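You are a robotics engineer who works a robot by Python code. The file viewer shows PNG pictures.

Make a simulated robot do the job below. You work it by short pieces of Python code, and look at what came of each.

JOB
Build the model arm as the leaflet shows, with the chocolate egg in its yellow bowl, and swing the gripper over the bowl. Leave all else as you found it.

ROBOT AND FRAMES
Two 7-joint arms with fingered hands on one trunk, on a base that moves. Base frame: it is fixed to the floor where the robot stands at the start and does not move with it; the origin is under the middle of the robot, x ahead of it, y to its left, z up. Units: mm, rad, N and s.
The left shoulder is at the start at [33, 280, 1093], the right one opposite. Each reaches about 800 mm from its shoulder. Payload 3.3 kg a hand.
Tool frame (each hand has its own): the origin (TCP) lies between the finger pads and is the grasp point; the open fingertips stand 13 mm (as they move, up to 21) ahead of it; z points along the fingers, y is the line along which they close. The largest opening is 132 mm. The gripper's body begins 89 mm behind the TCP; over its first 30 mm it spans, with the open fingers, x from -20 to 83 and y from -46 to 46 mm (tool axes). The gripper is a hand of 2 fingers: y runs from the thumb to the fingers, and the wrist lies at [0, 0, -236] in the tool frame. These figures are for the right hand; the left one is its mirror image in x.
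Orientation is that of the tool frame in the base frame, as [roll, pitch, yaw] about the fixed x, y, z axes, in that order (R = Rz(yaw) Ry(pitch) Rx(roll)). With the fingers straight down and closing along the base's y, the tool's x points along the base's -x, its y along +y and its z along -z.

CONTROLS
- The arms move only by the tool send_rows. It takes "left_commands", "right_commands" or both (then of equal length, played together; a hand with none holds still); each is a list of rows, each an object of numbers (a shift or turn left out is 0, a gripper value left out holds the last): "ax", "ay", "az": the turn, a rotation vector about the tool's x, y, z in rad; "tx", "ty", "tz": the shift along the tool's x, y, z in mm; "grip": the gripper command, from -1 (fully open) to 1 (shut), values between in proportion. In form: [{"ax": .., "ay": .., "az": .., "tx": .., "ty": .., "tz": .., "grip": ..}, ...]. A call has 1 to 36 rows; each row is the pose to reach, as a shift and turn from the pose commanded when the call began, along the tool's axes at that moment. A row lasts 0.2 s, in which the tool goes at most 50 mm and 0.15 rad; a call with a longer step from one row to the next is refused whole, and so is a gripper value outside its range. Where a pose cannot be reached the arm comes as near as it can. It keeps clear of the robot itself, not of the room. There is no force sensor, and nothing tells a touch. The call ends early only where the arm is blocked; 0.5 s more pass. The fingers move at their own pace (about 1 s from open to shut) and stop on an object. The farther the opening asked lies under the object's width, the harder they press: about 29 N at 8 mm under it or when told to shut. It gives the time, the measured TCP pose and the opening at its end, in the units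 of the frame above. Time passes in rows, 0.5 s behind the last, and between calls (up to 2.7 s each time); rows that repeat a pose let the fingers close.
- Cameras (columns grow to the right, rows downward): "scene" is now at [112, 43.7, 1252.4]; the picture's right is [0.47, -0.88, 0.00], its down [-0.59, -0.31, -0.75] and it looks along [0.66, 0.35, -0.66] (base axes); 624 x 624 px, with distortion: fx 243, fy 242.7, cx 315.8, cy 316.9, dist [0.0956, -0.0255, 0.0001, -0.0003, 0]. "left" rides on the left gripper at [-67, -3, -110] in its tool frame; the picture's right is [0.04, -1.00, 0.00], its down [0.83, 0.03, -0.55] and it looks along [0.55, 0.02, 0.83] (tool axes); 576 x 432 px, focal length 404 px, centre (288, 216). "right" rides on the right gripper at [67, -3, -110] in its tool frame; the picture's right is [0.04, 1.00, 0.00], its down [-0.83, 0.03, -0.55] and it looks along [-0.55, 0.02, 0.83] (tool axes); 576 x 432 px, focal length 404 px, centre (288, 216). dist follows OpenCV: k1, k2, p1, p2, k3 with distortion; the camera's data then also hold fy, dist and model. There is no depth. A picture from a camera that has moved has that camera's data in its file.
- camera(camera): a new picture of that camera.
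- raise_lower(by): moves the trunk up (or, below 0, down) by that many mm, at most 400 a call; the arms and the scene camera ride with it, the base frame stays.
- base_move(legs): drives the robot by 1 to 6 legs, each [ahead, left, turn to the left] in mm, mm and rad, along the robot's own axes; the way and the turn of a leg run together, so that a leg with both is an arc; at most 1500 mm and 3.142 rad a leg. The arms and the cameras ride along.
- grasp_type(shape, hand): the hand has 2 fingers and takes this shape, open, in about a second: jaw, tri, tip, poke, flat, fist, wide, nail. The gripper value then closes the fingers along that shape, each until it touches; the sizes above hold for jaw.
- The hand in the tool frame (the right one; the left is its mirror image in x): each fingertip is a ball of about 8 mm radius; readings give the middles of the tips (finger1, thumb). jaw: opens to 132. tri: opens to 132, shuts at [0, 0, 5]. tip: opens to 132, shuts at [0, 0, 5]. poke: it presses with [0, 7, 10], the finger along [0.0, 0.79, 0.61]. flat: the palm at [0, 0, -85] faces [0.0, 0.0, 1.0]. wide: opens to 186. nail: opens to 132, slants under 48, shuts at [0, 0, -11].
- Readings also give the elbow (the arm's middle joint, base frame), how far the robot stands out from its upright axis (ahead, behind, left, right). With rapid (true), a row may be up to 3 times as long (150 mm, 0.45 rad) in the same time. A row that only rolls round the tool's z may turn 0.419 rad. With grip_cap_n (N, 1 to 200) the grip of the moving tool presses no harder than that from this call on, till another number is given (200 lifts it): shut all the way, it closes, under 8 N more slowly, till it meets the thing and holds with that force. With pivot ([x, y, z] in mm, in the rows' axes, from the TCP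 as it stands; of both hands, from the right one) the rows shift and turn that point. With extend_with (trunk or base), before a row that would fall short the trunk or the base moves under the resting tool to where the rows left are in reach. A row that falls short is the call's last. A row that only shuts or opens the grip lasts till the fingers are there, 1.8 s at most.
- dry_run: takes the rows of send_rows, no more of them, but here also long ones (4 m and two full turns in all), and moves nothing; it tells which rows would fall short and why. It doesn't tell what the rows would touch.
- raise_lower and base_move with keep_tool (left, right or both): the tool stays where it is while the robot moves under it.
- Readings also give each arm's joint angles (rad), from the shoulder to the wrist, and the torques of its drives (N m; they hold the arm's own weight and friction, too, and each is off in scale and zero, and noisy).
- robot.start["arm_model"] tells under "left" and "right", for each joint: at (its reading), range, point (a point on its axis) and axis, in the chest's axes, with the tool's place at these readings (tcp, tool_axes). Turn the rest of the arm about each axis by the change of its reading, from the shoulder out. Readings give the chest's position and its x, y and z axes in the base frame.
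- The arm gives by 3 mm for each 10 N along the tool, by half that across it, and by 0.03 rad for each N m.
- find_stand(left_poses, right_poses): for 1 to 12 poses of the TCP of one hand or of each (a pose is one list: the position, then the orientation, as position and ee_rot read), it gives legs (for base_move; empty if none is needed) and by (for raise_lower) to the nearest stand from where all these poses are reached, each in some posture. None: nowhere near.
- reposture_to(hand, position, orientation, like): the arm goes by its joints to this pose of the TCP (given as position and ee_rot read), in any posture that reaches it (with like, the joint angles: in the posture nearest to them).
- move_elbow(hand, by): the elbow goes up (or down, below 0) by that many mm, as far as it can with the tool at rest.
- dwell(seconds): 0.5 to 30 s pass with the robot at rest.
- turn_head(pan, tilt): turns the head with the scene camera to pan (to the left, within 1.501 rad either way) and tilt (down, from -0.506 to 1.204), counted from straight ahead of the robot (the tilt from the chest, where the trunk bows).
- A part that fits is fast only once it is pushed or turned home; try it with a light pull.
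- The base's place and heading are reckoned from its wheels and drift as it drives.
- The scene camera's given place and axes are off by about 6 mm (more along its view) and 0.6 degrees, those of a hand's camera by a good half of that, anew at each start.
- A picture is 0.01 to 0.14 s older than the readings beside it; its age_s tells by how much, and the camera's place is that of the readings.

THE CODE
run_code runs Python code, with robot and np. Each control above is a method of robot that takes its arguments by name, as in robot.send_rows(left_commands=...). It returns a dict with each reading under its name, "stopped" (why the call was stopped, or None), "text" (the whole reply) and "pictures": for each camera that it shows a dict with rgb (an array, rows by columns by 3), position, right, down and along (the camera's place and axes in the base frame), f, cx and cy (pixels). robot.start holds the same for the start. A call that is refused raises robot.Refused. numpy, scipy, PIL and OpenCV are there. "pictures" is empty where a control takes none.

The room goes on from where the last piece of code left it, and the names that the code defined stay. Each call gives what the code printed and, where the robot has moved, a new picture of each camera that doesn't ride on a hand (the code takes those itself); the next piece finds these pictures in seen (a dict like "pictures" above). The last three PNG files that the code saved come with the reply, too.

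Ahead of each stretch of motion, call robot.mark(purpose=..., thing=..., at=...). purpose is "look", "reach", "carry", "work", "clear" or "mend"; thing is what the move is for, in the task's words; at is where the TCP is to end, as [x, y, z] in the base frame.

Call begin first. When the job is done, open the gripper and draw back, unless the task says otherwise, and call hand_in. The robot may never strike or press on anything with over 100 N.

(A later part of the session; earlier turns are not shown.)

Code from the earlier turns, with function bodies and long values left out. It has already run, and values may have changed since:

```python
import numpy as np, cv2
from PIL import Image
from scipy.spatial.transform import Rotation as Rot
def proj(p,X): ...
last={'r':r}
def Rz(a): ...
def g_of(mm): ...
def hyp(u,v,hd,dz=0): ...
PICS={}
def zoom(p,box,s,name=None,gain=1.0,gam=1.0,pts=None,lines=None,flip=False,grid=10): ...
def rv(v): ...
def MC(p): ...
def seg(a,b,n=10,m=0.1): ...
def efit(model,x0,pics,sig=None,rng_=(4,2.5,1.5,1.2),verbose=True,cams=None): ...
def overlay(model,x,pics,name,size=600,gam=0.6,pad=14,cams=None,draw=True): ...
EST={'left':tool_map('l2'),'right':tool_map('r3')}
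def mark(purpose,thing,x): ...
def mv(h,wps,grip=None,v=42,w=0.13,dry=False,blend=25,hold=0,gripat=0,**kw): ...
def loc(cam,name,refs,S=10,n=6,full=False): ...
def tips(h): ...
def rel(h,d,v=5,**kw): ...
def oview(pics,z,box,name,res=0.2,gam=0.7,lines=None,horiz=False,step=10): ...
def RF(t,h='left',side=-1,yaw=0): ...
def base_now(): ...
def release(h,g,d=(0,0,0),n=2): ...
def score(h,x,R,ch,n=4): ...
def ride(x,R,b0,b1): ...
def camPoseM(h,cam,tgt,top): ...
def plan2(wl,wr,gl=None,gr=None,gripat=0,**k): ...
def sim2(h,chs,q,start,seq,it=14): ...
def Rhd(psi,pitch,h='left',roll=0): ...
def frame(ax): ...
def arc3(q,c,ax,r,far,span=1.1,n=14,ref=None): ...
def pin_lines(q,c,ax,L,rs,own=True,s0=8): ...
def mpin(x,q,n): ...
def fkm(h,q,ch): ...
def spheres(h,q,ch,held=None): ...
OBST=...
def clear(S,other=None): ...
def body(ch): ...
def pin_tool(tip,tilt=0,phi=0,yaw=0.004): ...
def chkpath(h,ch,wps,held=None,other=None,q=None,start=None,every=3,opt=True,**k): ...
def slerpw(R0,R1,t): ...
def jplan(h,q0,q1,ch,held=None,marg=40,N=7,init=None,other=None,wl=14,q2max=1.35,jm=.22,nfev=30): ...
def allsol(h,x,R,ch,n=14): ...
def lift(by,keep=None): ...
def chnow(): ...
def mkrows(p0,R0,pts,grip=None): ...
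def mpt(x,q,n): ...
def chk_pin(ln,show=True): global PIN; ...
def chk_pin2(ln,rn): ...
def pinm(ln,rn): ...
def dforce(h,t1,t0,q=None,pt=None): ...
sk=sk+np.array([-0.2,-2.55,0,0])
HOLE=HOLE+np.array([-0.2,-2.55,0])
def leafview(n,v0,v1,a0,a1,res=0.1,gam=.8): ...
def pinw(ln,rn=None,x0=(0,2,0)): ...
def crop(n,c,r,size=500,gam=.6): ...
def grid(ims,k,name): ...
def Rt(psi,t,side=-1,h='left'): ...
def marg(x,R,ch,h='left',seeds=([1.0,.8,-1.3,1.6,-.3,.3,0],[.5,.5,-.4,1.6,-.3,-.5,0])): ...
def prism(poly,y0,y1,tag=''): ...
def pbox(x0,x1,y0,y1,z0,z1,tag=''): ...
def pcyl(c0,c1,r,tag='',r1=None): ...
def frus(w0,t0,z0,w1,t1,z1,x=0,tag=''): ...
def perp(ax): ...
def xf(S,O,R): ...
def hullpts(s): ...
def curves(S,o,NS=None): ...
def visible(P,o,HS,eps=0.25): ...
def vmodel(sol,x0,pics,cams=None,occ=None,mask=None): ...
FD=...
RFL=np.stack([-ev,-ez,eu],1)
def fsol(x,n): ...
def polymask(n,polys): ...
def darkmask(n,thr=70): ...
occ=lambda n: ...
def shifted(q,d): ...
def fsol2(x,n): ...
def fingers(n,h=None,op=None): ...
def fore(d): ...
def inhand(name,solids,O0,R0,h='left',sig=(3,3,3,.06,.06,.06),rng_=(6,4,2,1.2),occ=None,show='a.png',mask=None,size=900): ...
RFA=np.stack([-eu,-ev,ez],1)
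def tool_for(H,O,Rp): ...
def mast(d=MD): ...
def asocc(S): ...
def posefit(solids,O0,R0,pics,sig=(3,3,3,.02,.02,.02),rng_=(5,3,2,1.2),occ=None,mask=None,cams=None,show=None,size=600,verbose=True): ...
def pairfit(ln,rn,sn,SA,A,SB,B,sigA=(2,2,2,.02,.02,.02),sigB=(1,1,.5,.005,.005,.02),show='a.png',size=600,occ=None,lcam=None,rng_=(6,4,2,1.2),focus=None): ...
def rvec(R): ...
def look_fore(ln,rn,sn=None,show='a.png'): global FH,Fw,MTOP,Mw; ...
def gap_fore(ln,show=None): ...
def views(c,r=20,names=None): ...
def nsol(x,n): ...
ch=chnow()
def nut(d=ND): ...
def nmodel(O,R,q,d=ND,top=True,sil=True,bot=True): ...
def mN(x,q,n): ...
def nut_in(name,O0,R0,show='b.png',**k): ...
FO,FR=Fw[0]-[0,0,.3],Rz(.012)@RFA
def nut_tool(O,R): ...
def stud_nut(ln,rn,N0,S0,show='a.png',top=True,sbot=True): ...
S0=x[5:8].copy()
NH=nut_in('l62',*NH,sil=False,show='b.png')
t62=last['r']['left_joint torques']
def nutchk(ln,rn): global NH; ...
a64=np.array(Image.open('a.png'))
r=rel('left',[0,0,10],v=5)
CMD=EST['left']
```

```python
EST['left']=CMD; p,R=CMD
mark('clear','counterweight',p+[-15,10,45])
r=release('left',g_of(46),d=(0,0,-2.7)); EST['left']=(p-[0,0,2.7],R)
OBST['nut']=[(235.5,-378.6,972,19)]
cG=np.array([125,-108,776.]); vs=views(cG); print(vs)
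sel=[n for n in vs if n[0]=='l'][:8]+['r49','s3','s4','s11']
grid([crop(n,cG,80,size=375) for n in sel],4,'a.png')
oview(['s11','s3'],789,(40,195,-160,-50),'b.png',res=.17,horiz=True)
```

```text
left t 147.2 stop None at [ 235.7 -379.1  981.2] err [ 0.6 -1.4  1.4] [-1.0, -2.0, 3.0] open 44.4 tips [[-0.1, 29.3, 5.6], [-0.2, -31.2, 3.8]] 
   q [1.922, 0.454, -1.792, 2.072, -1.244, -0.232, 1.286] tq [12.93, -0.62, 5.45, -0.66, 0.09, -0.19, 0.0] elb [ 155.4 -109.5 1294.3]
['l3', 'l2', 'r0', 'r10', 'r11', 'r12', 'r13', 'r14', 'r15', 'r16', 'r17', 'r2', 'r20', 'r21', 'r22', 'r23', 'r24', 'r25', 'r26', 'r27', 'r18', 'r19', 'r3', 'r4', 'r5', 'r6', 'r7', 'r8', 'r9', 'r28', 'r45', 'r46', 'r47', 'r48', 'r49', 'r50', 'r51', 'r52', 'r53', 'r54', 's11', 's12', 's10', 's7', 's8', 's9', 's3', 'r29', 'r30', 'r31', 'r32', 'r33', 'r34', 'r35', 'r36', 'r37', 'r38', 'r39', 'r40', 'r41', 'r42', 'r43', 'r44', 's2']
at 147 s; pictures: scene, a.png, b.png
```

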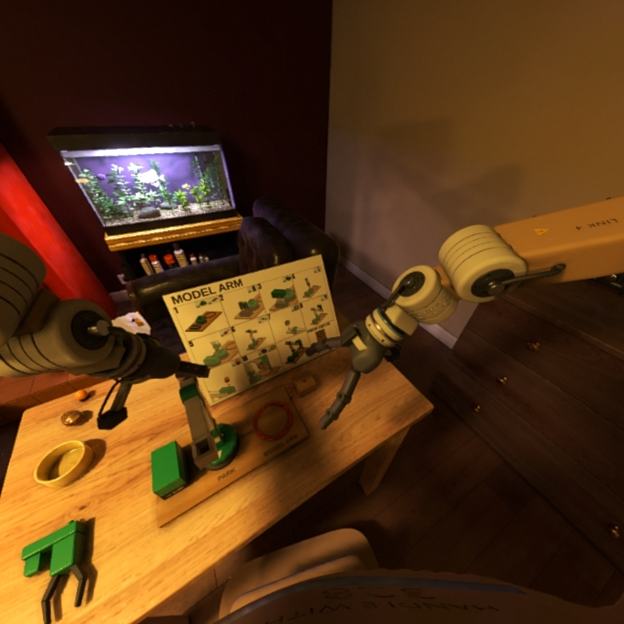

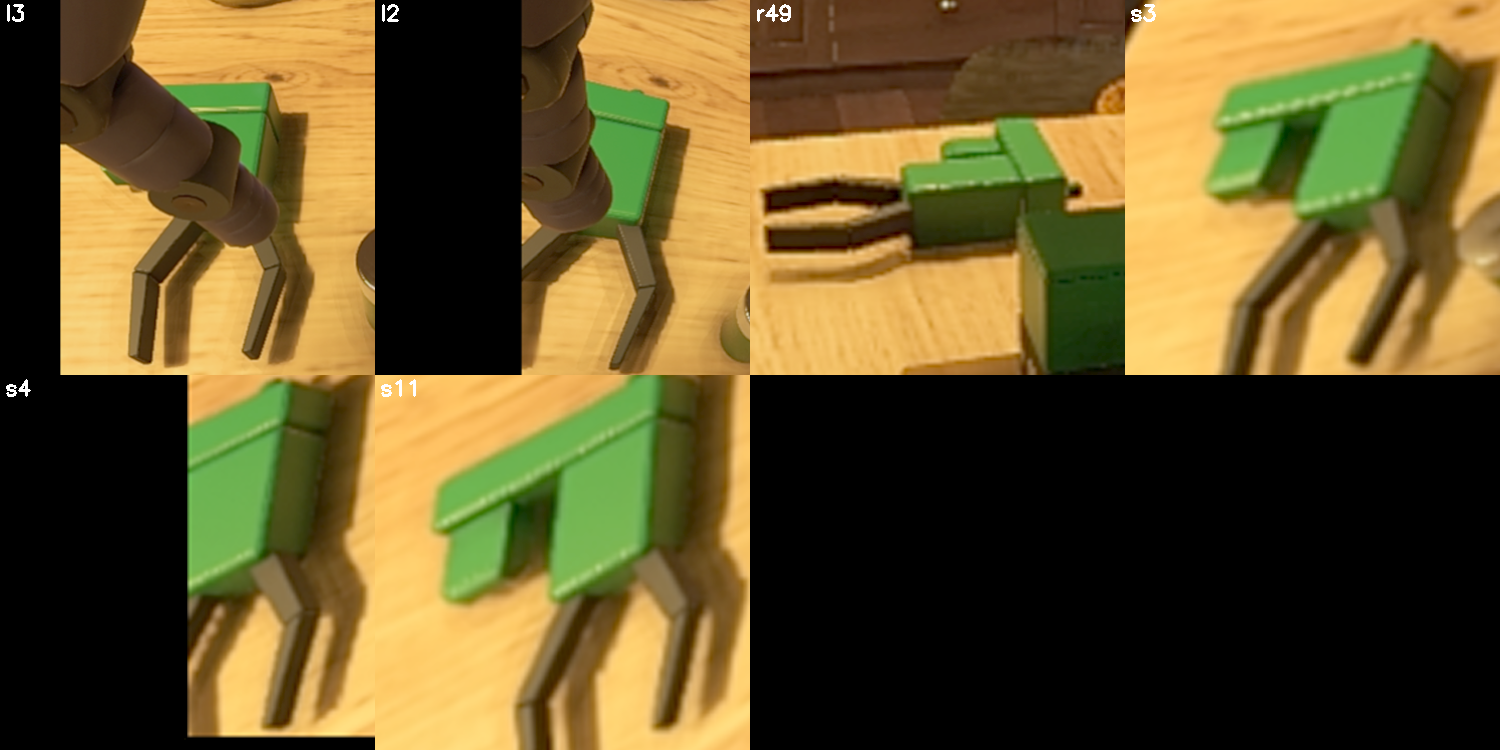

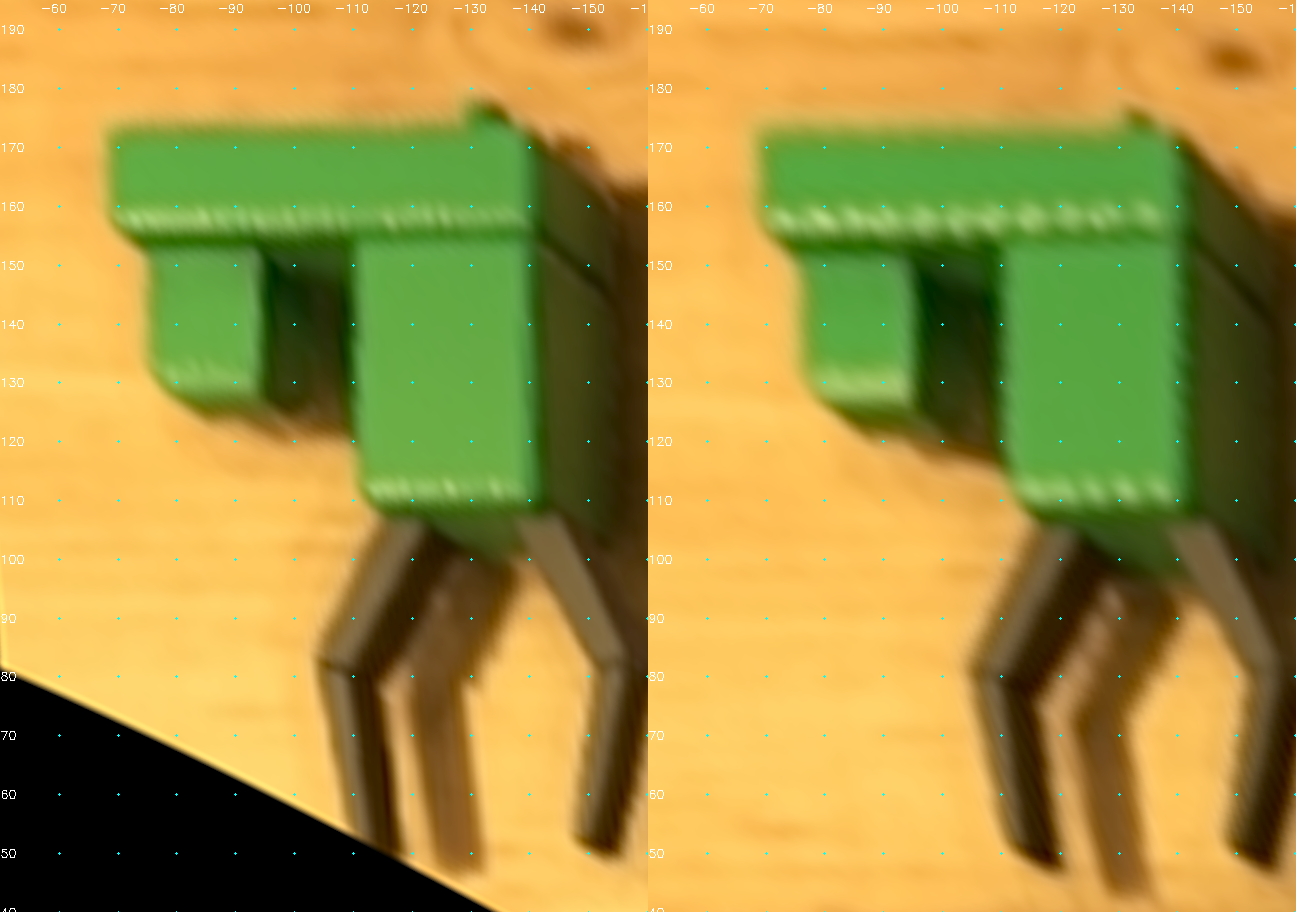

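```python
GD=dict(pw=9.6,pt=7.8,pl=20.6,bv=3.9,bi=1.8,x0=-13.,x1=58.,bz=17.,bt=14.,bx=26.,bl=46.,ux=42.,ur=3.,uz=26.,kx=24.,kz=-72.,tx=19.,tz=-104.,ft=5.,fw=3.,rx=9.)
def gripm(d,fing=True):
    cx=(d['bx']+d['x1'])/2
    S=[pbox(-d['pw'],d['pw'],-d['pt'],d['pt'],-d['pl'],1,'peg'),frus(d['pw']-d['bi'],d['pt']-d['bi'],-d['pl']-d['bv'],d['pw'],d['pt'],-d['pl'],tag='bev'),
       pbox(d['x0'],d['x1'],-d['bt'],d['bt'],0,d['bz'],'bridge'),pbox(d['bx'],d['x1'],-d['bt'],d['bt'],-d['bl'],0,'body'),pcyl([d['ux'],0,d['bz']],[d['ux'],0,d['uz']],d['ur'],'stud')]
    if fing:
        w=d['fw']
        for s in (1,-1):
            S+=[prism([(cx+s*d['rx']-w,-d['bl']),(cx+s*d['rx']+w,-d['bl']),(cx+s*d['kx']+w,d['kz']),(cx+s*d['kx']-w,d['kz'])],-d['ft'],d['ft']),
                prism([(cx+s*d['kx']-w,d['kz']),(cx+s*d['kx']+w,d['kz']),(cx+s*d['tx']+w,d['tz']),(cx+s*d['tx']-w,d['tz'])],-d['ft'],d['ft'])]
    return S
gk=['x0','x1','bz','bt','bx','bl','ux','uz','kx','kz','tx','tz','ft','fw','rx']
def gsol(x,n):
    d=dict(GD); d.update(zip(gk,x[6:])); return xf(gripm(d),x[:3],rv(x[3:6])@RFL)
pics=['s11','s3','r49','r22','l3','l2']
def greymask(n):
    im=cv2.GaussianBlur(PICS[n]['rgb'],(0,0),1).astype(float); return np.ones(im.shape[:2],bool)
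x=np.r_[155.5,-82.5,775.3,0,0,0,[GD[k] for k in gk]]
occG=lambda n:[pbox(133,203,-313,-268,775,831.5)] if n[0]=='r' else []
pics=['s11','s3','r49','r22']
for rep in range(2):
    m=vmodel(gsol,x,pics,occ=occG); x=efit(m,x,pics,sig=[3,3,1,.01,.01,.04]+[2.5]*len(gk),rng_=(3,2,1.2))
print(dict(zip(gk,x[6:].round(1).tolist()))); overlay(m,x,pics,'a.png',size=600); xG=x
```

```text
fit [155.492, -80.95, 775.24, 0.0, -0.003, 0.003, -12.486, 58.996, 18.41, 12.933, 28.86, 45.272, 44.593, 27.77, 24.252, -70.086, 19.058, -100.945, 5.327, 2.421, 9.895] sd [0.07, 0.16, 0.09, 0.0, 0.0, 0.0, 0.3, 0.19, 0.09, 0.05, 0.21, 0.09, 0.37, 0.18, 0.12, 0.12, 0.16, 0.11, 0.04, 0.07, 0.18] rms 0.7
fit [155.372, -80.954, 775.248, -0.0, -0.003, 0.002, -12.633, 59.059, 18.517, 12.938, 28.911, 45.081, 44.637, 27.904, 24.328, -69.922, 19.036, -100.805, 5.309, 2.484, 10.674] sd [0.08, 0.16, 0.09, 0.0, 0.0, 0.0, 0.29, 0.19, 0.09, 0.05, 0.21, 0.1, 0.36, 0.18, 0.12, 0.12, 0.16, 0.11, 0.04, 0.07, 0.2] rms 0.69
{'x0': -12.6, 'x1': 59.1, 'bz': 18.5, 'bt': 12.9, 'bx': 28.9, 'bl': 45.1, 'ux': 44.6, 'uz': 27.9, 'kx': 24.3, 'kz': -69.9, 'tx': 19.0, 'tz': -100.8, 'ft': 5.3, 'fw': 2.5, 'rx': 10.7}
at 147 s; pictures: a.png
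```

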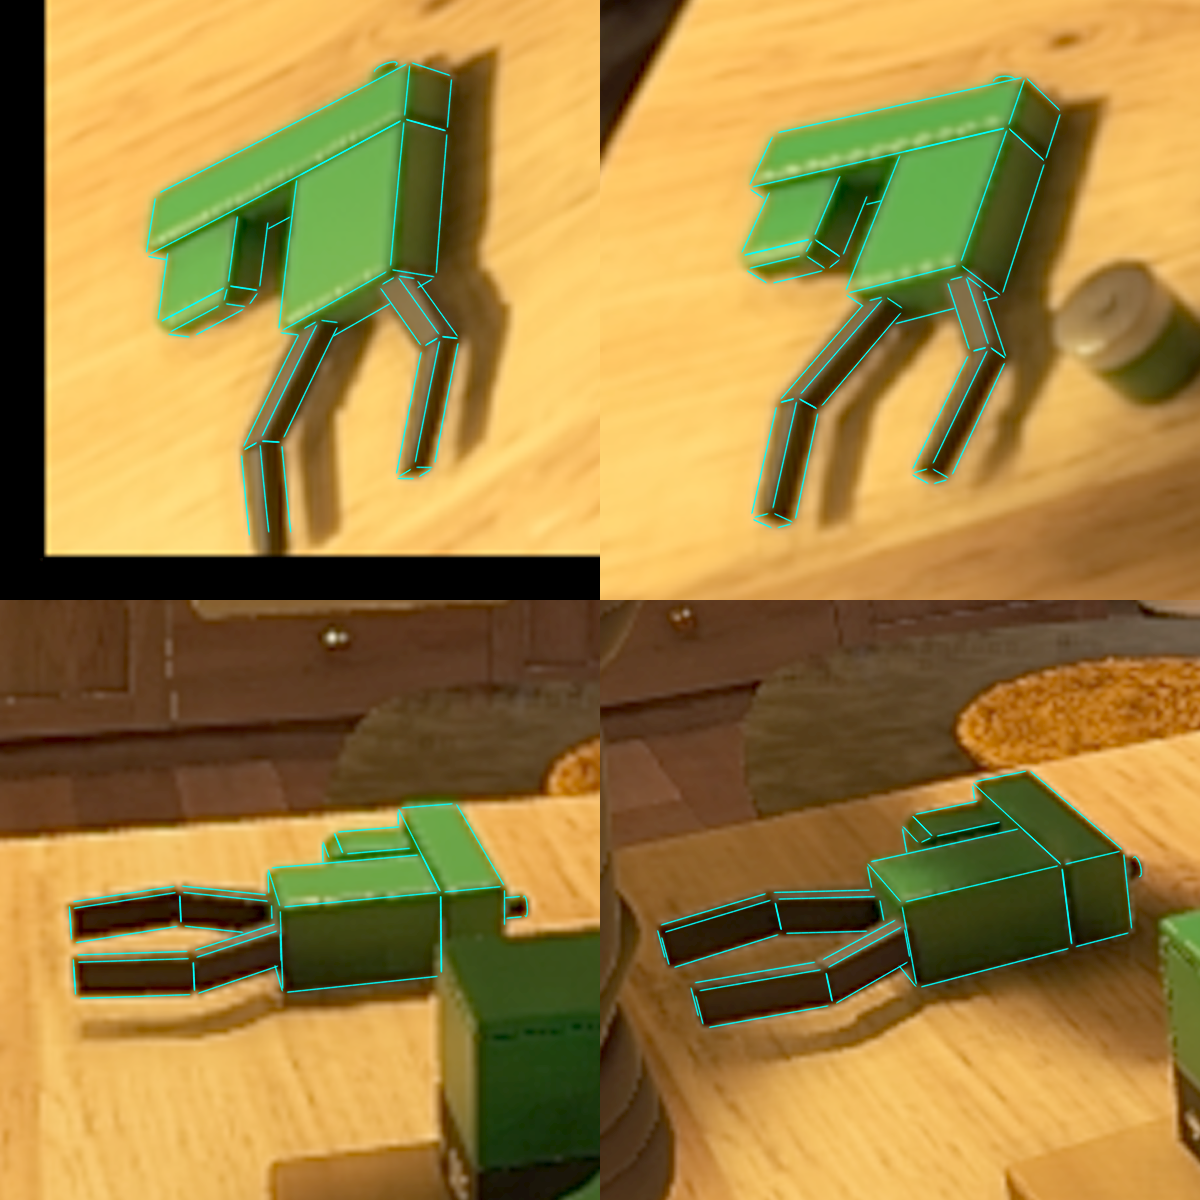

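```python
GD.update(zip(gk,xG[6:])); GO=xG[:3].copy(); GR=rv(xG[3:6])@RFL
FO,FR=np.array([187.4,-379.6,946.8]),Rz(.018)@RFA
TIP=FO+FR@[FD['sx'],0,FD['sz']]; print(TIP)
gx=(GD['x0']+GD['x1'])/2; b0=base_now(); print(b0)
for side in (1,-1):
  for t in (.15,0,-.15,-.3):
    Rp=RF(t,'left',side); gp=GO+GR@[gx,0,11]-4.5*Rp[:,2]
    Ri=FR@GR.T@Rp; gi=TIP+[0,0,1]+FR@[gx,0,11]-4.5*Ri[:,2]
    print('side',side,'t',t,'pick',marg(gp,Rp,ch),'| pick+200',marg(gp,Rp,hyp(*b0,200))[0])
    for du,dz in ((0,120),(0,200),(0,260),(-80,120)):
        c_=hyp(b0[0]+du,b0[1],b0[2],dz); print('     ins',du,dz,marg(gi,Ri,c_),marg(gi+[0,0,45],Ri,c_)[0])
```

```text
[  89.  -381.4  969.9]
[-225.3 -402.9   -0.3]
side 1 t 0.15 pick (0.42, [1.37, 1.17, -1.92, 2.09, -1.04, -0.47, -2.04], [75.0, 72.0, 1172.0]) | pick+200 0.65
     ins 0 120 (0.38, [-0.29, 0.7, -0.16, 2.14, -0.65, 0.52, 2.03], [-110.0, 46.0, 991.0]) 0.22
     ins 0 200 (0.71, [-0.19, 0.68, -0.37, 1.8, -0.65, 0.69, 1.79], [-95.0, 31.0, 1059.0]) 0.51
     ins 0 260 (0.97, [0.04, 0.75, -0.88, 1.54, -0.24, 0.89, 1.85], [-48.0, 26.0, 1124.0]) 0.78
     ins -80 120 (0.62, [0.0, 0.72, -0.24, 1.9, -0.68, 0.61, 2.11], [-126.0, 30.0, 988.0]) 0.47
side 1 t 0 pick (0.38, [1.47, 1.1, -1.99, 1.94, -1.09, -0.24, -2.06], [93.0, 55.0, 1181.0]) | pick+200 0.57
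     ins 0 120 (0.25, [-0.29, 0.78, -0.12, 2.27, -0.65, 0.35, 2.15], [-100.0, 60.0, 1005.0]) 0.1
     ins 0 200 (0.55, [-0.23, 0.73, -0.31, 1.96, -0.65, 0.48, 1.89], [-97.0, 44.0, 1070.0]) 0.37
     ins 0 260 (0.81, [-0.14, 0.68, -0.46, 1.69, -0.66, 0.61, 1.72], [-84.0, 26.0, 1117.0]) 0.62
     ins -80 120 (0.49, [0.02, 0.8, -0.22, 2.02, -0.69, 0.45, 2.22], [-117.0, 45.0, 1003.0]) 0.36
side 1 t -0.15 pick (0.35, [1.53, 1.0, -2.06, 1.77, -1.12, -0.01, -2.12], [111.0, 34.0, 1187.0]) | pick+200 0.49
     ins 0 120 (0.13, [0.3, 1.28, -1.04, 2.39, -0.02, 0.18, 2.31], [2.0, 103.0, 1111.0]) -1
     ins 0 200 (0.41, [-0.24, 0.78, -0.27, 2.11, -0.66, 0.28, 2.0], [-91.0, 56.0, 1081.0]) 0.24
     ins 0 260 (0.66, [-0.18, 0.72, -0.4, 1.86, -0.66, 0.38, 1.82], [-88.0, 39.0, 1126.0]) 0.47
     ins -80 120 (0.39, [0.09, 0.89, -0.25, 2.12, -0.71, 0.3, 2.35], [-99.0, 58.0, 1024.0]) 0.28
side 1 t -0.3 pick (0.32, [1.55, 0.88, -2.14, 1.56, -1.14, 0.23, -2.2], [130.0, 5.0, 1188.0]) | pick+200 0.44
     ins 0 120 (0.03, [0.51, 1.32, -1.12, 2.48, -0.15, -0.0, 2.44], [17.0, 103.0, 1129.0]) -1
     ins 0 200 (0.28, [-0.18, 0.86, -0.3, 2.23, -0.68, 0.08, 2.14], [-72.0, 66.0, 1094.0]) 0.13
     ins 0 260 (0.51, [-0.17, 0.77, -0.38, 2.01, -0.68, 0.16, 1.93], [-82.0, 48.0, 1135.0]) 0.33
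     ins -80 120 (0.3, [0.23, 0.99, -0.34, 2.21, -0.74, 0.17, 2.51], [-73.0, 66.0, 1050.0]) 0.21
side -1 t 0.15 pick (0.39, [1.3, 1.18, -1.82, 2.08, -1.08, -0.48, 1.09], [71.0, 74.0, 1165.0]) | pick+200 0.61
     ins 0 120 (0.37, [0.37, 1.15, -1.35, 2.15, 0.29, 0.55, -0.93], [7.0, 84.0, 1077.0]) 0.21
     ins 0 200 (0.69, [0.31, 0.98, -1.38, 1.83, 0.32, 0.73, -0.98], [0.0, 57.0, 1114.0]) 0.5
     ins 0 260 (0.98, [0.28, 0.83, -1.39, 1.53, 0.34, 0.88, -0.98], [-8.0, 27.0, 1140.0]) 0.76
     ins -80 120 (0.59, [0.14, 0.95, -0.64, 1.92, -0.22, 0.65, -0.88], [-93.0, 60.0, 1030.0]) 0.45
side -1 t 0 pick (0.37, [1.45, 1.1, -1.96, 1.94, -1.1, -0.24, 1.07], [92.0, 56.0, 1179.0]) | pick+200 0.5
     ins 0 120 (0.24, [-0.12, 1.08, -0.57, 2.27, -0.2, 0.37, -0.94], [-45.0, 94.0, 1059.0]) 0.1
     ins 0 200 (0.53, [-0.04, 0.96, -0.76, 1.98, -0.2, 0.52, -1.12], [-46.0, 72.0, 1108.0]) 0.36
     ins 0 260 (0.79, [0.04, 0.86, -0.91, 1.72, -0.18, 0.66, -1.21], [-41.0, 48.0, 1145.0]) 0.59
     ins -80 120 (0.48, [0.16, 1.02, -0.59, 2.04, -0.31, 0.48, -0.82], [-87.0, 72.0, 1048.0]) 0.35
side -1 t -0.15 pick (0.34, [1.52, 1.0, -2.05, 1.77, -1.12, -0.01, 1.02], [111.0, 34.0, 1186.0]) | pick+200 0.45
     ins 0 120 (0.13, [0.55, 1.31, -1.35, 2.39, 0.08, 0.18, -0.83], [17.0, 101.0, 1124.0]) -1
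     ins 0 200 (0.4, [-0.04, 1.02, -0.71, 2.12, -0.27, 0.31, -1.06], [-41.0, 82.0, 1122.0]) 0.24
     ins 0 260 (0.63, [0.02, 0.92, -0.84, 1.88, -0.25, 0.43, -1.18], [-40.0, 62.0, 1159.0]) 0.45
     ins -80 120 (0.38, [0.22, 1.07, -0.56, 2.14, -0.42, 0.32, -0.73], [-76.0, 79.0, 1065.0]) 0.27
side -1 t -0.3 pick (0.31, [1.54, 0.88, -2.13, 1.55, -1.15, 0.22, 0.94], [130.0, 5.0, 1187.0]) | pick+200 0.41
     ins 0 120 (0.03, [0.71, 1.34, -1.36, 2.48, -0.08, -0.0, -0.7], [25.0, 102.0, 1140.0]) -1
     ins 0 200 (0.27, [0.0, 1.06, -0.67, 2.24, -0.36, 0.1, -0.96], [-31.0, 86.0, 1133.0]) 0.13
     ins 0 260 (0.49, [0.03, 0.97, -0.79, 2.02, -0.33, 0.2, -1.11], [-35.0, 69.0, 1169.0]) 0.32
     ins -80 120 (0.29, [0.35, 1.11, -0.58, 2.22, -0.55, 0.18, -0.61], [-60.0, 79.0, 1081.0]) 0.2
at 147 s; pictures: none, as the robot has not moved
```

```python
BST=TIP+[0,0,1]+FR@[GD['ux'],0,GD['bz']]; print(BST)
for dz in (150,170,190):
    c_=hyp(*b0,dz); print('dz',dz)
    for t in (0,-.1):
        Rp=RF(t,'left',-1); gp=GO+GR@[gx,0,11]-4.5*Rp[:,2]; Ri=FR@GR.T@Rp; gi=TIP+[0,0,1]+FR@[gx,0,11]-4.5*Ri[:,2]
        print('  G',t,marg(gp,Rp,c_)[0],marg(gi,Ri,c_)[0],marg(gi+[0,0,38],Ri,c_)[0])
    for t in (.7,.85,1.0,1.15):
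      for side in (1,-1):
        print('  B',t,side,[marg((483,-112,778),Rt(ps,t,side),c_)[0] for ps in (-.2,0,.2)],[marg(BST+[0,0,30],Rt(ps,t,side),c_)[0] for ps in (-2.6,-2.3,-2.0)])
    print('  E',[marg((421,-101,782),Rt(0,t,-1),c_)[0] for t in (.3,.5,.7)],[marg((296,-108,790),Rt(0,t,-1),c_)[0] for t in (0,.3,.5,.7)])
```

```text
[  44.3 -382.2  989.4]
dz 150
  G 0 0.41 0.34 0.21
  G -0.1 0.39 0.26 0.14
  B 0.7 1 [0.48, 0.57, 0.52] [0.45, 0.26, -1]
  B 0.7 -1 [0.47, 0.53, 0.53] [0.45, 0.26, 0.06]
  B 0.85 1 [0.53, 0.6, 0.58] [0.54, 0.32, 0.09]
  B 0.85 -1 [0.57, 0.63, 0.62] [0.53, 0.32, 0.09]
  B 1.0 1 [0.52, 0.61, 0.54] [0.61, 0.39, 0.14]
  B 1.0 -1 [0.56, 0.63, 0.6] [0.62, 0.39, 0.14]
  B 1.15 1 [0.45, 0.54, 0.49] [0.64, 0.47, 0.22]
  B 1.15 -1 [0.46, 0.52, 0.45] [0.71, 0.47, 0.22]
  E [0.39, 0.78, 0.97] [0.42, 0.53, 0.71, 0.63]
dz 170
  G 0 0.45 0.42 0.28
  G -0.1 0.42 0.33 0.2
  B 0.7 1 [0.37, 0.45, 0.41] [0.47, 0.28, -1]
  B 0.7 -1 [0.34, 0.41, 0.41] [0.47, 0.27, 0.08]
  B 0.85 1 [0.4, 0.51, 0.48] [0.56, 0.34, 0.12]
  B 0.85 -1 [0.44, 0.51, 0.49] [0.56, 0.34, 0.12]
  B 1.0 1 [0.36, 0.49, 0.47] [0.61, 0.42, 0.18]
  B 1.0 -1 [0.41, 0.49, 0.46] [0.65, 0.42, 0.18]
  B 1.15 1 [0.25, 0.38, 0.33] [0.64, 0.51, 0.26]
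  B 1.15 -1 [0.26, 0.34, 0.25] [0.7, 0.51, 0.26]
  E [0.27, 0.7, 0.89] [0.44, 0.58, 0.77, 0.7]
dz 190
  G 0 0.48 0.49 0.35
  G -0.1 0.45 0.4 0.27
  B 0.7 1 [0.19, 0.29, 0.24] [0.49, 0.3, 0.09]
  B 0.7 -1 [0.14, 0.24, 0.24] [0.49, 0.3, 0.11]
  B 0.85 1 [0.25, 0.36, 0.33] [0.58, 0.37, 0.15]
  B 0.85 -1 [0.26, 0.36, 0.33] [0.58, 0.37, 0.15]
  B 1.0 1 [0.12, 0.31, 0.29] [0.61, 0.45, 0.22]
  B 1.0 -1 [0.2, 0.31, 0.26] [0.66, 0.45, 0.22]
  B 1.15 1 [-1, 0.11, 0.05] [0.64, 0.55, 0.31]
  B 1.15 -1 [-1, 0.07, -0.01] [0.7, 0.55, 0.3]
  E [0.15, 0.61, 0.8] [0.46, 0.63, 0.83, 0.77]
at 147 s; pictures: none, as the robot has not moved
```

```python
r=lift(55); ch=chnow()
rh=np.vstack([spheres('right',np.array(last['r']['right_joint angles']),ch),[(*t,14) for t in tips('right')]])
Rg=Rz(.002)@RF(-.05,'left',-1); Gg=GO+GR@[gx,0,11]-4.8*Rg[:,2]; print(Gg)
og=OBST.pop('gripper')
p,R=EST['left']
wps=[(np.array([205,-290,1020.]),R),(Gg+[8,-8,100],Rg),(Gg+[1,0,16],Rg)]
q=chkpath('left',ch,wps,other=rh,every=1)
print(mv('left',wps,dry=True))
```

```text
left [ 235.9 -379.7 1033.5] moved [ 0.8 -2.  56.4] [1.721, 0.469, -1.531, 2.039, -1.468, -0.293, 1.239]
right [  93.  -585.  1035.7] moved [ 1.1 -1.  54.7] [1.508, 0.792, -1.435, 2.08, -0.974, 0.141, -0.18]
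stopped None [209.4, -224.6, 1264.5] [[0.9861, -0.1654, -0.0151], [0.1655, 0.9862, 0.0005], [0.0148, -0.003, 0.9999]] [-549.0, 212.0]
[ 166.7 -104.1  780.1]
12 rows
0 e 0 m 0.33 [1.99, 0.5, -1.92, 2.13, -1.14, -0.22, 1.29] [229.0, -361.0, 1031.0] elb [147.0, -99.0, 1364.0] clr 28 17
1 e 0 m 0.24 [2.04, 0.61, -1.99, 2.27, -1.11, -0.26, 1.29] [217.0, -324.0, 1025.0] elb [139.0, -65.0, 1367.0] clr 38 17
2 e 0 m 0.14 [2.06, 0.73, -2.04, 2.37, -1.09, -0.3, 1.26] [205.0, -288.0, 1016.0] elb [129.0, -32.0, 1361.0] clr 57 17
3 e 0 m 0.15 [2.04, 0.78, -2.09, 2.36, -1.1, -0.27, 1.28] [200.0, -260.0, 996.0] elb [126.0, -17.0, 1351.0] clr 71 15
4 e 0 m 0.19 [2.0, 0.84, -2.12, 2.32, -1.11, -0.24, 1.28] [195.0, -232.0, 975.0] elb [123.0, -3.0, 1338.0] clr 88 15
5 e 0 m 0.24 [1.95, 0.9, -2.14, 2.27, -1.12, -0.2, 1.27] [190.0, -205.0, 953.0] elb [118.0, 11.0, 1323.0] clr 103 13
6 e 0 m 0.32 [1.89, 0.96, -2.15, 2.2, -1.13, -0.16, 1.24] [186.0, -177.0, 931.0] elb [113.0, 24.0, 1308.0] clr 115 17
7 e 0 m 0.33 [1.82, 1.0, -2.15, 2.11, -1.14, -0.12, 1.21] [181.0, -150.0, 910.0] elb [108.0, 34.0, 1294.0] clr 116 18
8 e 0 m 0.33 [1.75, 1.03, -2.15, 2.0, -1.14, -0.07, 1.17] [176.0, -123.0, 888.0] elb [103.0, 41.0, 1280.0] clr 104 18
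9 e 0 m 0.38 [1.64, 1.04, -2.14, 1.91, -1.09, -0.09, 1.11] [173.0, -110.0, 855.0] elb [103.0, 42.0, 1260.0] clr 79 18
10 e 0 m 0.45 [1.49, 1.02, -2.11, 1.82, -1.0, -0.15, 1.05] [169.0, -106.0, 816.0] elb [105.0, 37.0, 1236.0] clr 40 18
11 e 0 m 0.49 [1.4, 1.01, -2.07, 1.77, -0.97, -0.17, 1.01] [168.0, -104.0, 796.0] elb [104.0, 35.0, 1221.0] clr 20 18
12 every row is in reach
True
at 148 s; pictures: scene
```

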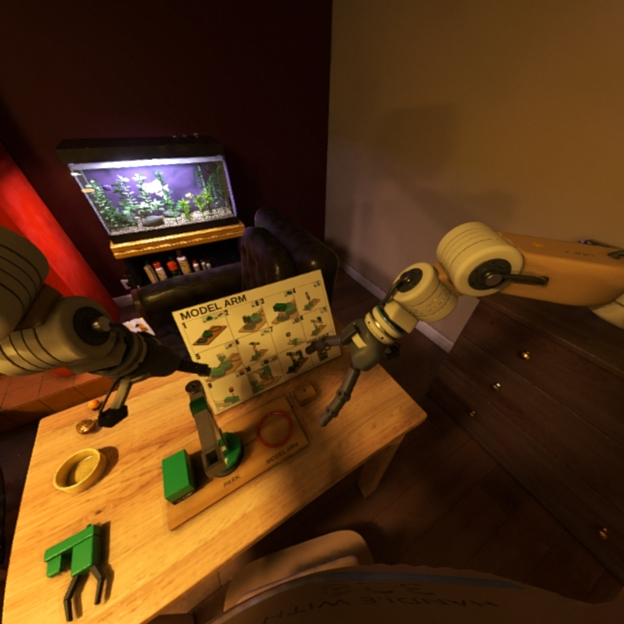

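```python
wps=[(np.array([228,-300,1012.]),rv(.35*Rot.from_matrix(Rg@R.T).as_rotvec())@R),(Gg+[10,-10,95],Rg),(Gg+[1,0,17],Rg)]
q=chkpath('left',ch,wps,other=rh,every=3)
if mv('left',wps,dry=True):
    mark('reach','gripper (of the model arm)',Gg)
    r=mv('left',wps,grip=g_of(100),gripat=.3,grip_cap_n=200)
    loc('left','l66',['l2','l3','s3','s7','s11']); loc('right','r55',['r49','r45','r22']); loc('scene','s13',['s11','s7','s3'])
    Image.fromarray(np.hstack([PICS['l66']['rgb'],PICS['r55']['rgb']])).save('a.png')
```

```text
11 rows
0 e 0 m 0.32 [1.99, 0.48, -1.92, 2.07, -1.15, -0.17, 1.3] [234.0, -362.0, 1029.0] elb [148.0, -105.0, 1364.0] clr 25 17
3 e 0 m 0.36 [2.01, 0.68, -2.11, 2.11, -1.1, -0.05, 1.36] [217.0, -259.0, 982.0] elb [137.0, -44.0, 1352.0] clr 62 15
6 e 0 m 0.35 [1.84, 0.92, -2.17, 2.05, -1.12, -0.07, 1.25] [190.0, -164.0, 912.0] elb [120.0, 16.0, 1300.0] clr 110 17
9 e 0 m 0.44 [1.5, 1.01, -2.12, 1.82, -1.0, -0.14, 1.05] [170.0, -107.0, 817.0] elb [106.0, 36.0, 1237.0] clr 41 18
10 e 0 m 0.49 [1.41, 1.01, -2.08, 1.77, -0.97, -0.17, 1.01] [168.0, -104.0, 797.0] elb [104.0, 35.0, 1222.0] clr 21 18
11 every row is in reach
left t 151.7 stop None at [ 169.2 -107.   799.1] err [ 1.5 -2.9  2. ] [-1.0, -2.0, 1.0] open 99.1 tips [[-0.4, 58.3, 4.8], [0.3, -59.8, 5.2]] 
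   q [1.457, 0.983, -2.159, 1.794, -0.923, -0.171, 1.047] tq [10.69, 0.39, 4.57, 0.56, -0.16, 0.05, -0.01] elb [ 109.    33.2 1230.8]
l66 he [ -68.5   -4.6 -108.9] [-0.0018, 0.0009, -0.0012]
('n', 'l66') [-0.5 -2.2  0.2  0.   0.1 -0.5] +- [0.1 0.2 0.2 0.7 0.8 0.6]
l66-l2T 30/36; l66-l3T 42/44; l66-s3T 43/43; l66-s7T 49/49; l66-s11T 51/51
tool [ 167.3 -107.8  798.4] vs est [-0.3 -3.6  1.4] [-2.4 -3.3  1.1]
r55 he [  65.6   -2.2 -111.2] [0.0018, 0.005, 0.0022]
('n', 'r55') [-0.1  0.3 -2.2  1.8 -0.8  1.4] +- [0.1 0.  0.1 0.1 0.1 0.1]
r55-r49T 137/153; r55-r49P 4/7; r55-r49L 34/34; r55-r45T 183/197; r55-r45P 5/9; r55-r45L 30/33; r55-r22T 105/109; r55-r22L 10/10
tool [  91.8 -583.6 1036. ] vs est [-1.2  1.5  0.3] [ 1.1 -0.7  0.4]
('n', 's13') [ 0.1 -0.1 -1.9  0.1  0.1 -0.1] +- [0.2 0.1 0.1 0.1 0.3 0.1]
s13-s11T 421/445; s13-s11P 35/37; s13-s11L 336/336; s13-s7T 340/355; s13-s7P 50/62; s13-s7L 331/332; s13-s3T 322/328; s13-s3L 353/353
at 152 s; pictures: scene, a.png
```

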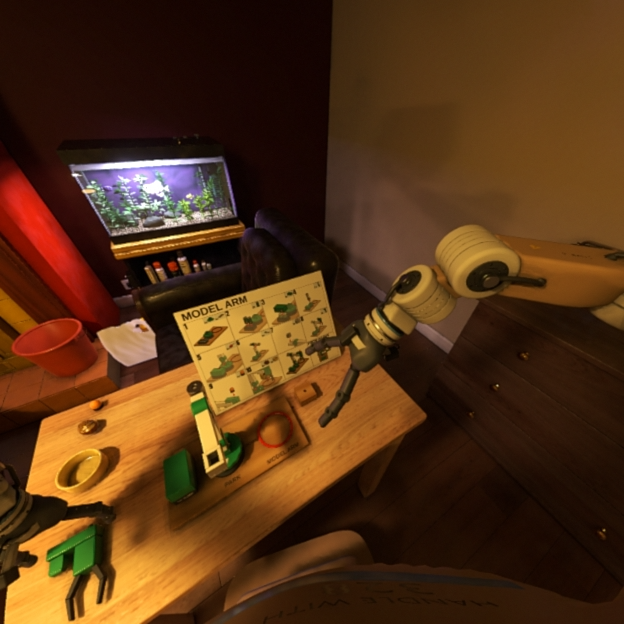

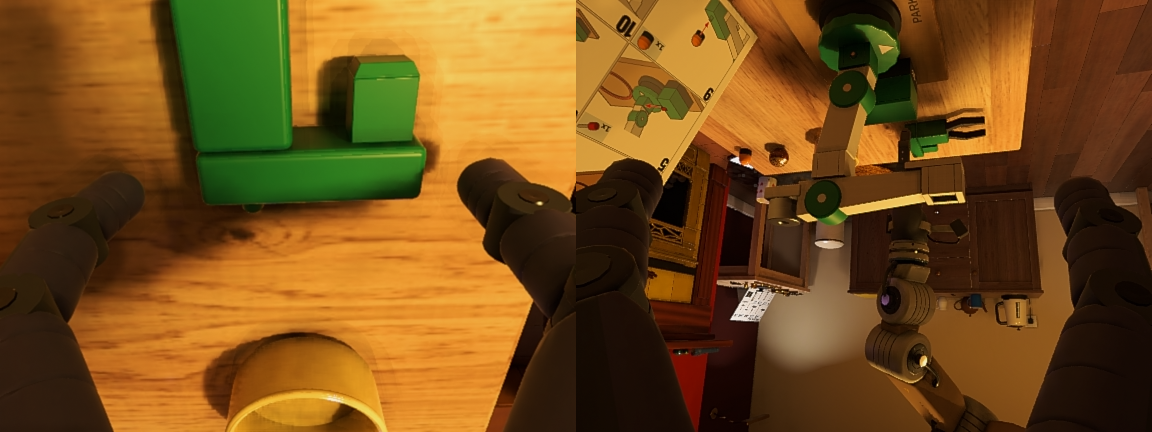

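```python
gk=['pw','pt','pl','bv','bi','x0','x1','bz','bt','bx','bl','ux','uz','ur']; NG=len(gk)
def gsol2(x,n):
    d=dict(GD); d.update(zip(gk,x[6:6+NG])); return xf(gripm(d),x[:3]+(x[-3:] if n=='l66' else 0),rv(x[3:6])@RFL)
pics=['l66','s11','s3','r49','r22']; x=np.r_[xG[:6],[GD[k] for k in gk],0,0,0]
for rep in range(2):
    m=vmodel(gsol2,x,pics,occ=occG); x=efit(m,x,pics,sig=[2,2,1,.01,.01,.02]+[.15,.15,.3,.3,.3]+[1.5]*(NG-5)+[1,1,.5],rng_=(6,4,2,1.2) if rep==0 else (2,1.2),verbose=False)
print(x[:6].round(3).tolist(),dict(zip(gk,x[6:].round(2).tolist())),x[-3:]); q=MC('l66'); zoom(q,(150,0,450,230),4.5,'a.png',gam=.55,lines=[proj(q,L) for L in m(x,q,'l66')]); xG2=x
```

```text
[155.275, -80.882, 775.087, -0.005, -0.004, 0.002] {'pw': 9.61, 'pt': 7.93, 'pl': 19.38, 'bv': 4.29, 'bi': 1.91, 'x0': -12.98, 'x1': 59.42, 'bz': 18.79, 'bt': 12.87, 'bx': 28.62, 'bl': 44.99, 'ux': 44.51, 'uz': 27.65, 'ur': 3.24} [-0.2  0.4  1.2]
at 152 s; pictures: a.png
```

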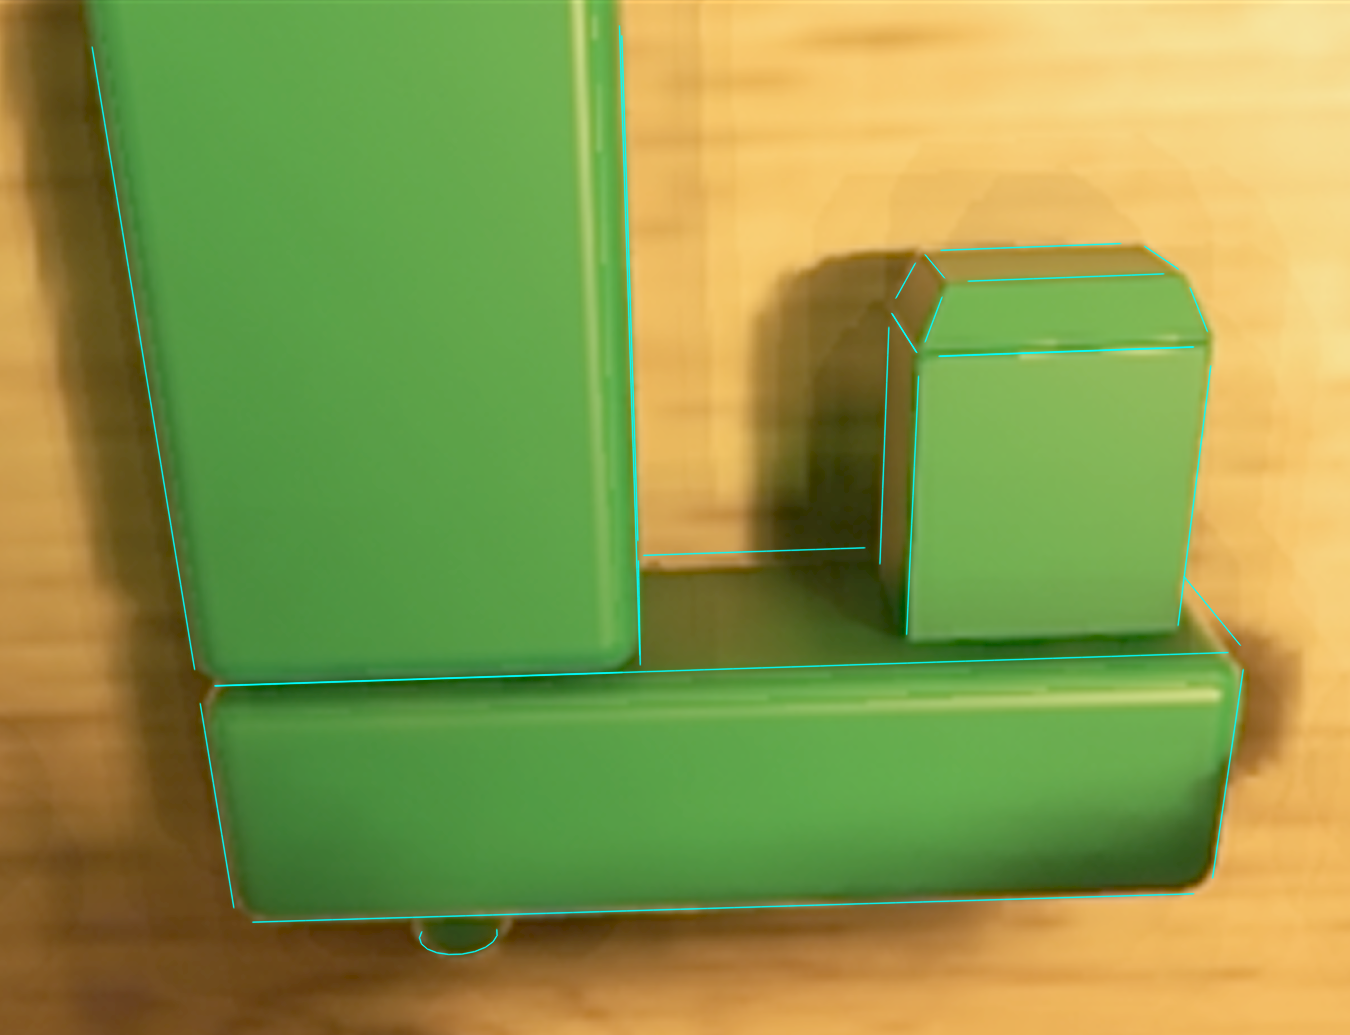

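```python
def rbox(x0,x1,y0,y1,z0,z1,r,tag=''):
    s=pbox(x0+r,x1-r,y0+r,y1-r,z0+r,z1-r,tag); s['rr']=r; return s
_curves0=globals().get('_curves0',curves); _hull0=globals().get('_hull0',hullpts)
def hullpts(s):
    if s.get('rr'):
        V=s['V']; A=[(V[1]-V[0]),(V[3]-V[0]),(V[4]-V[0])]; A=np.array([a/np.linalg.norm(a) for a in A]); r=s['rr']*.9
        D=np.array([[i,j,k] for i in (-1,0,1) for j in (-1,0,1) for k in (-1,0,1) if (i,j,k)!=(0,0,0)],float); D/=np.linalg.norm(D,axis=1)[:,None]
        return (V[:,None]+r*(D@A)[None]).reshape(-1,3)
    return _hull0(s)
def curves(S,o,NS=None):
    out=[]
    for s in S:
        if s.get('occ'): continue
        if not s.get('rr'):
            out+=_curves0([s],o,NS[len(out):] if NS else None); continue
        V=s['V']; c=V.mean(0); A=[(V[1]-V[0]),(V[3]-V[0]),(V[4]-V[0])]; A=np.array([a/np.linalg.norm(a) for a in A])
        for i,j in s['E']:
            n=NS[len(out)] if NS else max(3,int(np.linalg.norm(V[i]-V[j])/2)); e=V[j]-V[i]; e/=np.linalg.norm(e); mid=(V[i]+V[j])/2
            ns=[a*np.sign((mid-c)@a) for a in A if abs(a@e)<.5]; d=o-mid; d-=e*(d@e); D=np.linalg.norm(d); d/=D; t=np.cross(e,d); t*=np.sign(t@(ns[0]+ns[1]))
            w=t*np.sqrt(1-(s['rr']/D)**2)+d*s['rr']/D; sil=min(w@ns[0],w@ns[1])>-.05
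            off=w*s['rr'] if (sil or NS) else -(ns[0]+ns[1])
            out.append(seg(V[i]+off,V[j]+off,n,.04))
    return out
GD.update(zip(gk,xG2[6:6+NG])); GD.update(pl=20.5,bv=4.,x0=-13.3,x1=59.6,bz=18.3,bt=13.6,bx=28.2,bl=46.3,rr=2.5,uz=27.,ur=3.6,kz=-70.9,tz=-101.8)
def gripm(d,fing=True):
    cx=(d['bx']+d['x1'])/2
    S=[pbox(-d['pw'],d['pw'],-d['pt'],d['pt'],-d['pl'],0,'peg'),frus(d['pw']-d['bi'],d['pt']-d['bi'],-d['pl']-d['bv'],d['pw'],d['pt'],-d['pl'],tag='bev'),
       rbox(d['x0'],d['x1'],-d['bt'],d['bt'],0,d['bz'],d['rr'],'bridge'),rbox(d['bx'],d['x1'],-d['bt'],d['bt'],-d['bl'],0,d['rr'],'body'),pcyl([d['ux'],0,d['bz']],[d['ux'],0,d['uz']],d['ur'],'stud')]
    if fing:
        w=d['fw']
        for s in (1,-1):
            S+=[prism([(cx+s*d['rx']-w,-d['bl']),(cx+s*d['rx']+w,-d['bl']),(cx+s*d['kx']+w,d['kz']),(cx+s*d['kx']-w,d['kz'])],-d['ft'],d['ft']),
                prism([(cx+s*d['kx']-w,d['kz']),(cx+s*d['kx']+w,d['kz']),(cx+s*d['tx']+w,d['tz']),(cx+s*d['tx']-w,d['tz'])],-d['ft'],d['ft'])]
    return S
gk=['pw','pt','pl','bv','bi','x0','x1','bz','bt','bx','bl','ux','uz','ur','rr','kx','kz','tx','tz']; NG=len(gk)
x=np.r_[xG2[:6]+[1,0,0,0,0,0],[GD[k] for k in gk],0,0.3,0.5]
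for rep in range(2):
    m=vmodel(gsol2,x,pics,occ=occG); x=efit(m,x,pics,sig=[2,2,1,.01,.01,.02]+[.15,.15,.3,.3,.3]+[1.]*(NG-5)+[1,1,.5],rng_=(4,2,1.2) if rep==0 else (2,1.2),verbose=False)
print(x[:6].round(3).tolist(),dict(zip(gk,x[6:].round(2).tolist())),x[-3:]); q=MC('l66'); zoom(q,(150,0,450,230),4.5,'a.png',gam=.55,lines=[proj(q,L) for L in m(x,q,'l66')]); xG3=x
overlay(m,x,pics[1:],'b.png',size=500)
```

```text
[155.774, -80.408, 774.844, -0.008, -0.001, 0.005] {'pw': 9.67, 'pt': 7.8, 'pl': 19.86, 'bv': 4.33, 'bi': 1.97, 'x0': -13.68, 'x1': 60.3, 'bz': 19.28, 'bt': 14.14, 'bx': 28.74, 'bl': 45.71, 'ux': 44.76, 'uz': 27.1, 'ur': 3.41, 'rr': 3.79, 'kx': 24.55, 'kz': -70.51, 'tx': 19.22, 'tz': -101.4} [-0.1  0.1  0.7]
at 152 s; pictures: a.png, b.png
```

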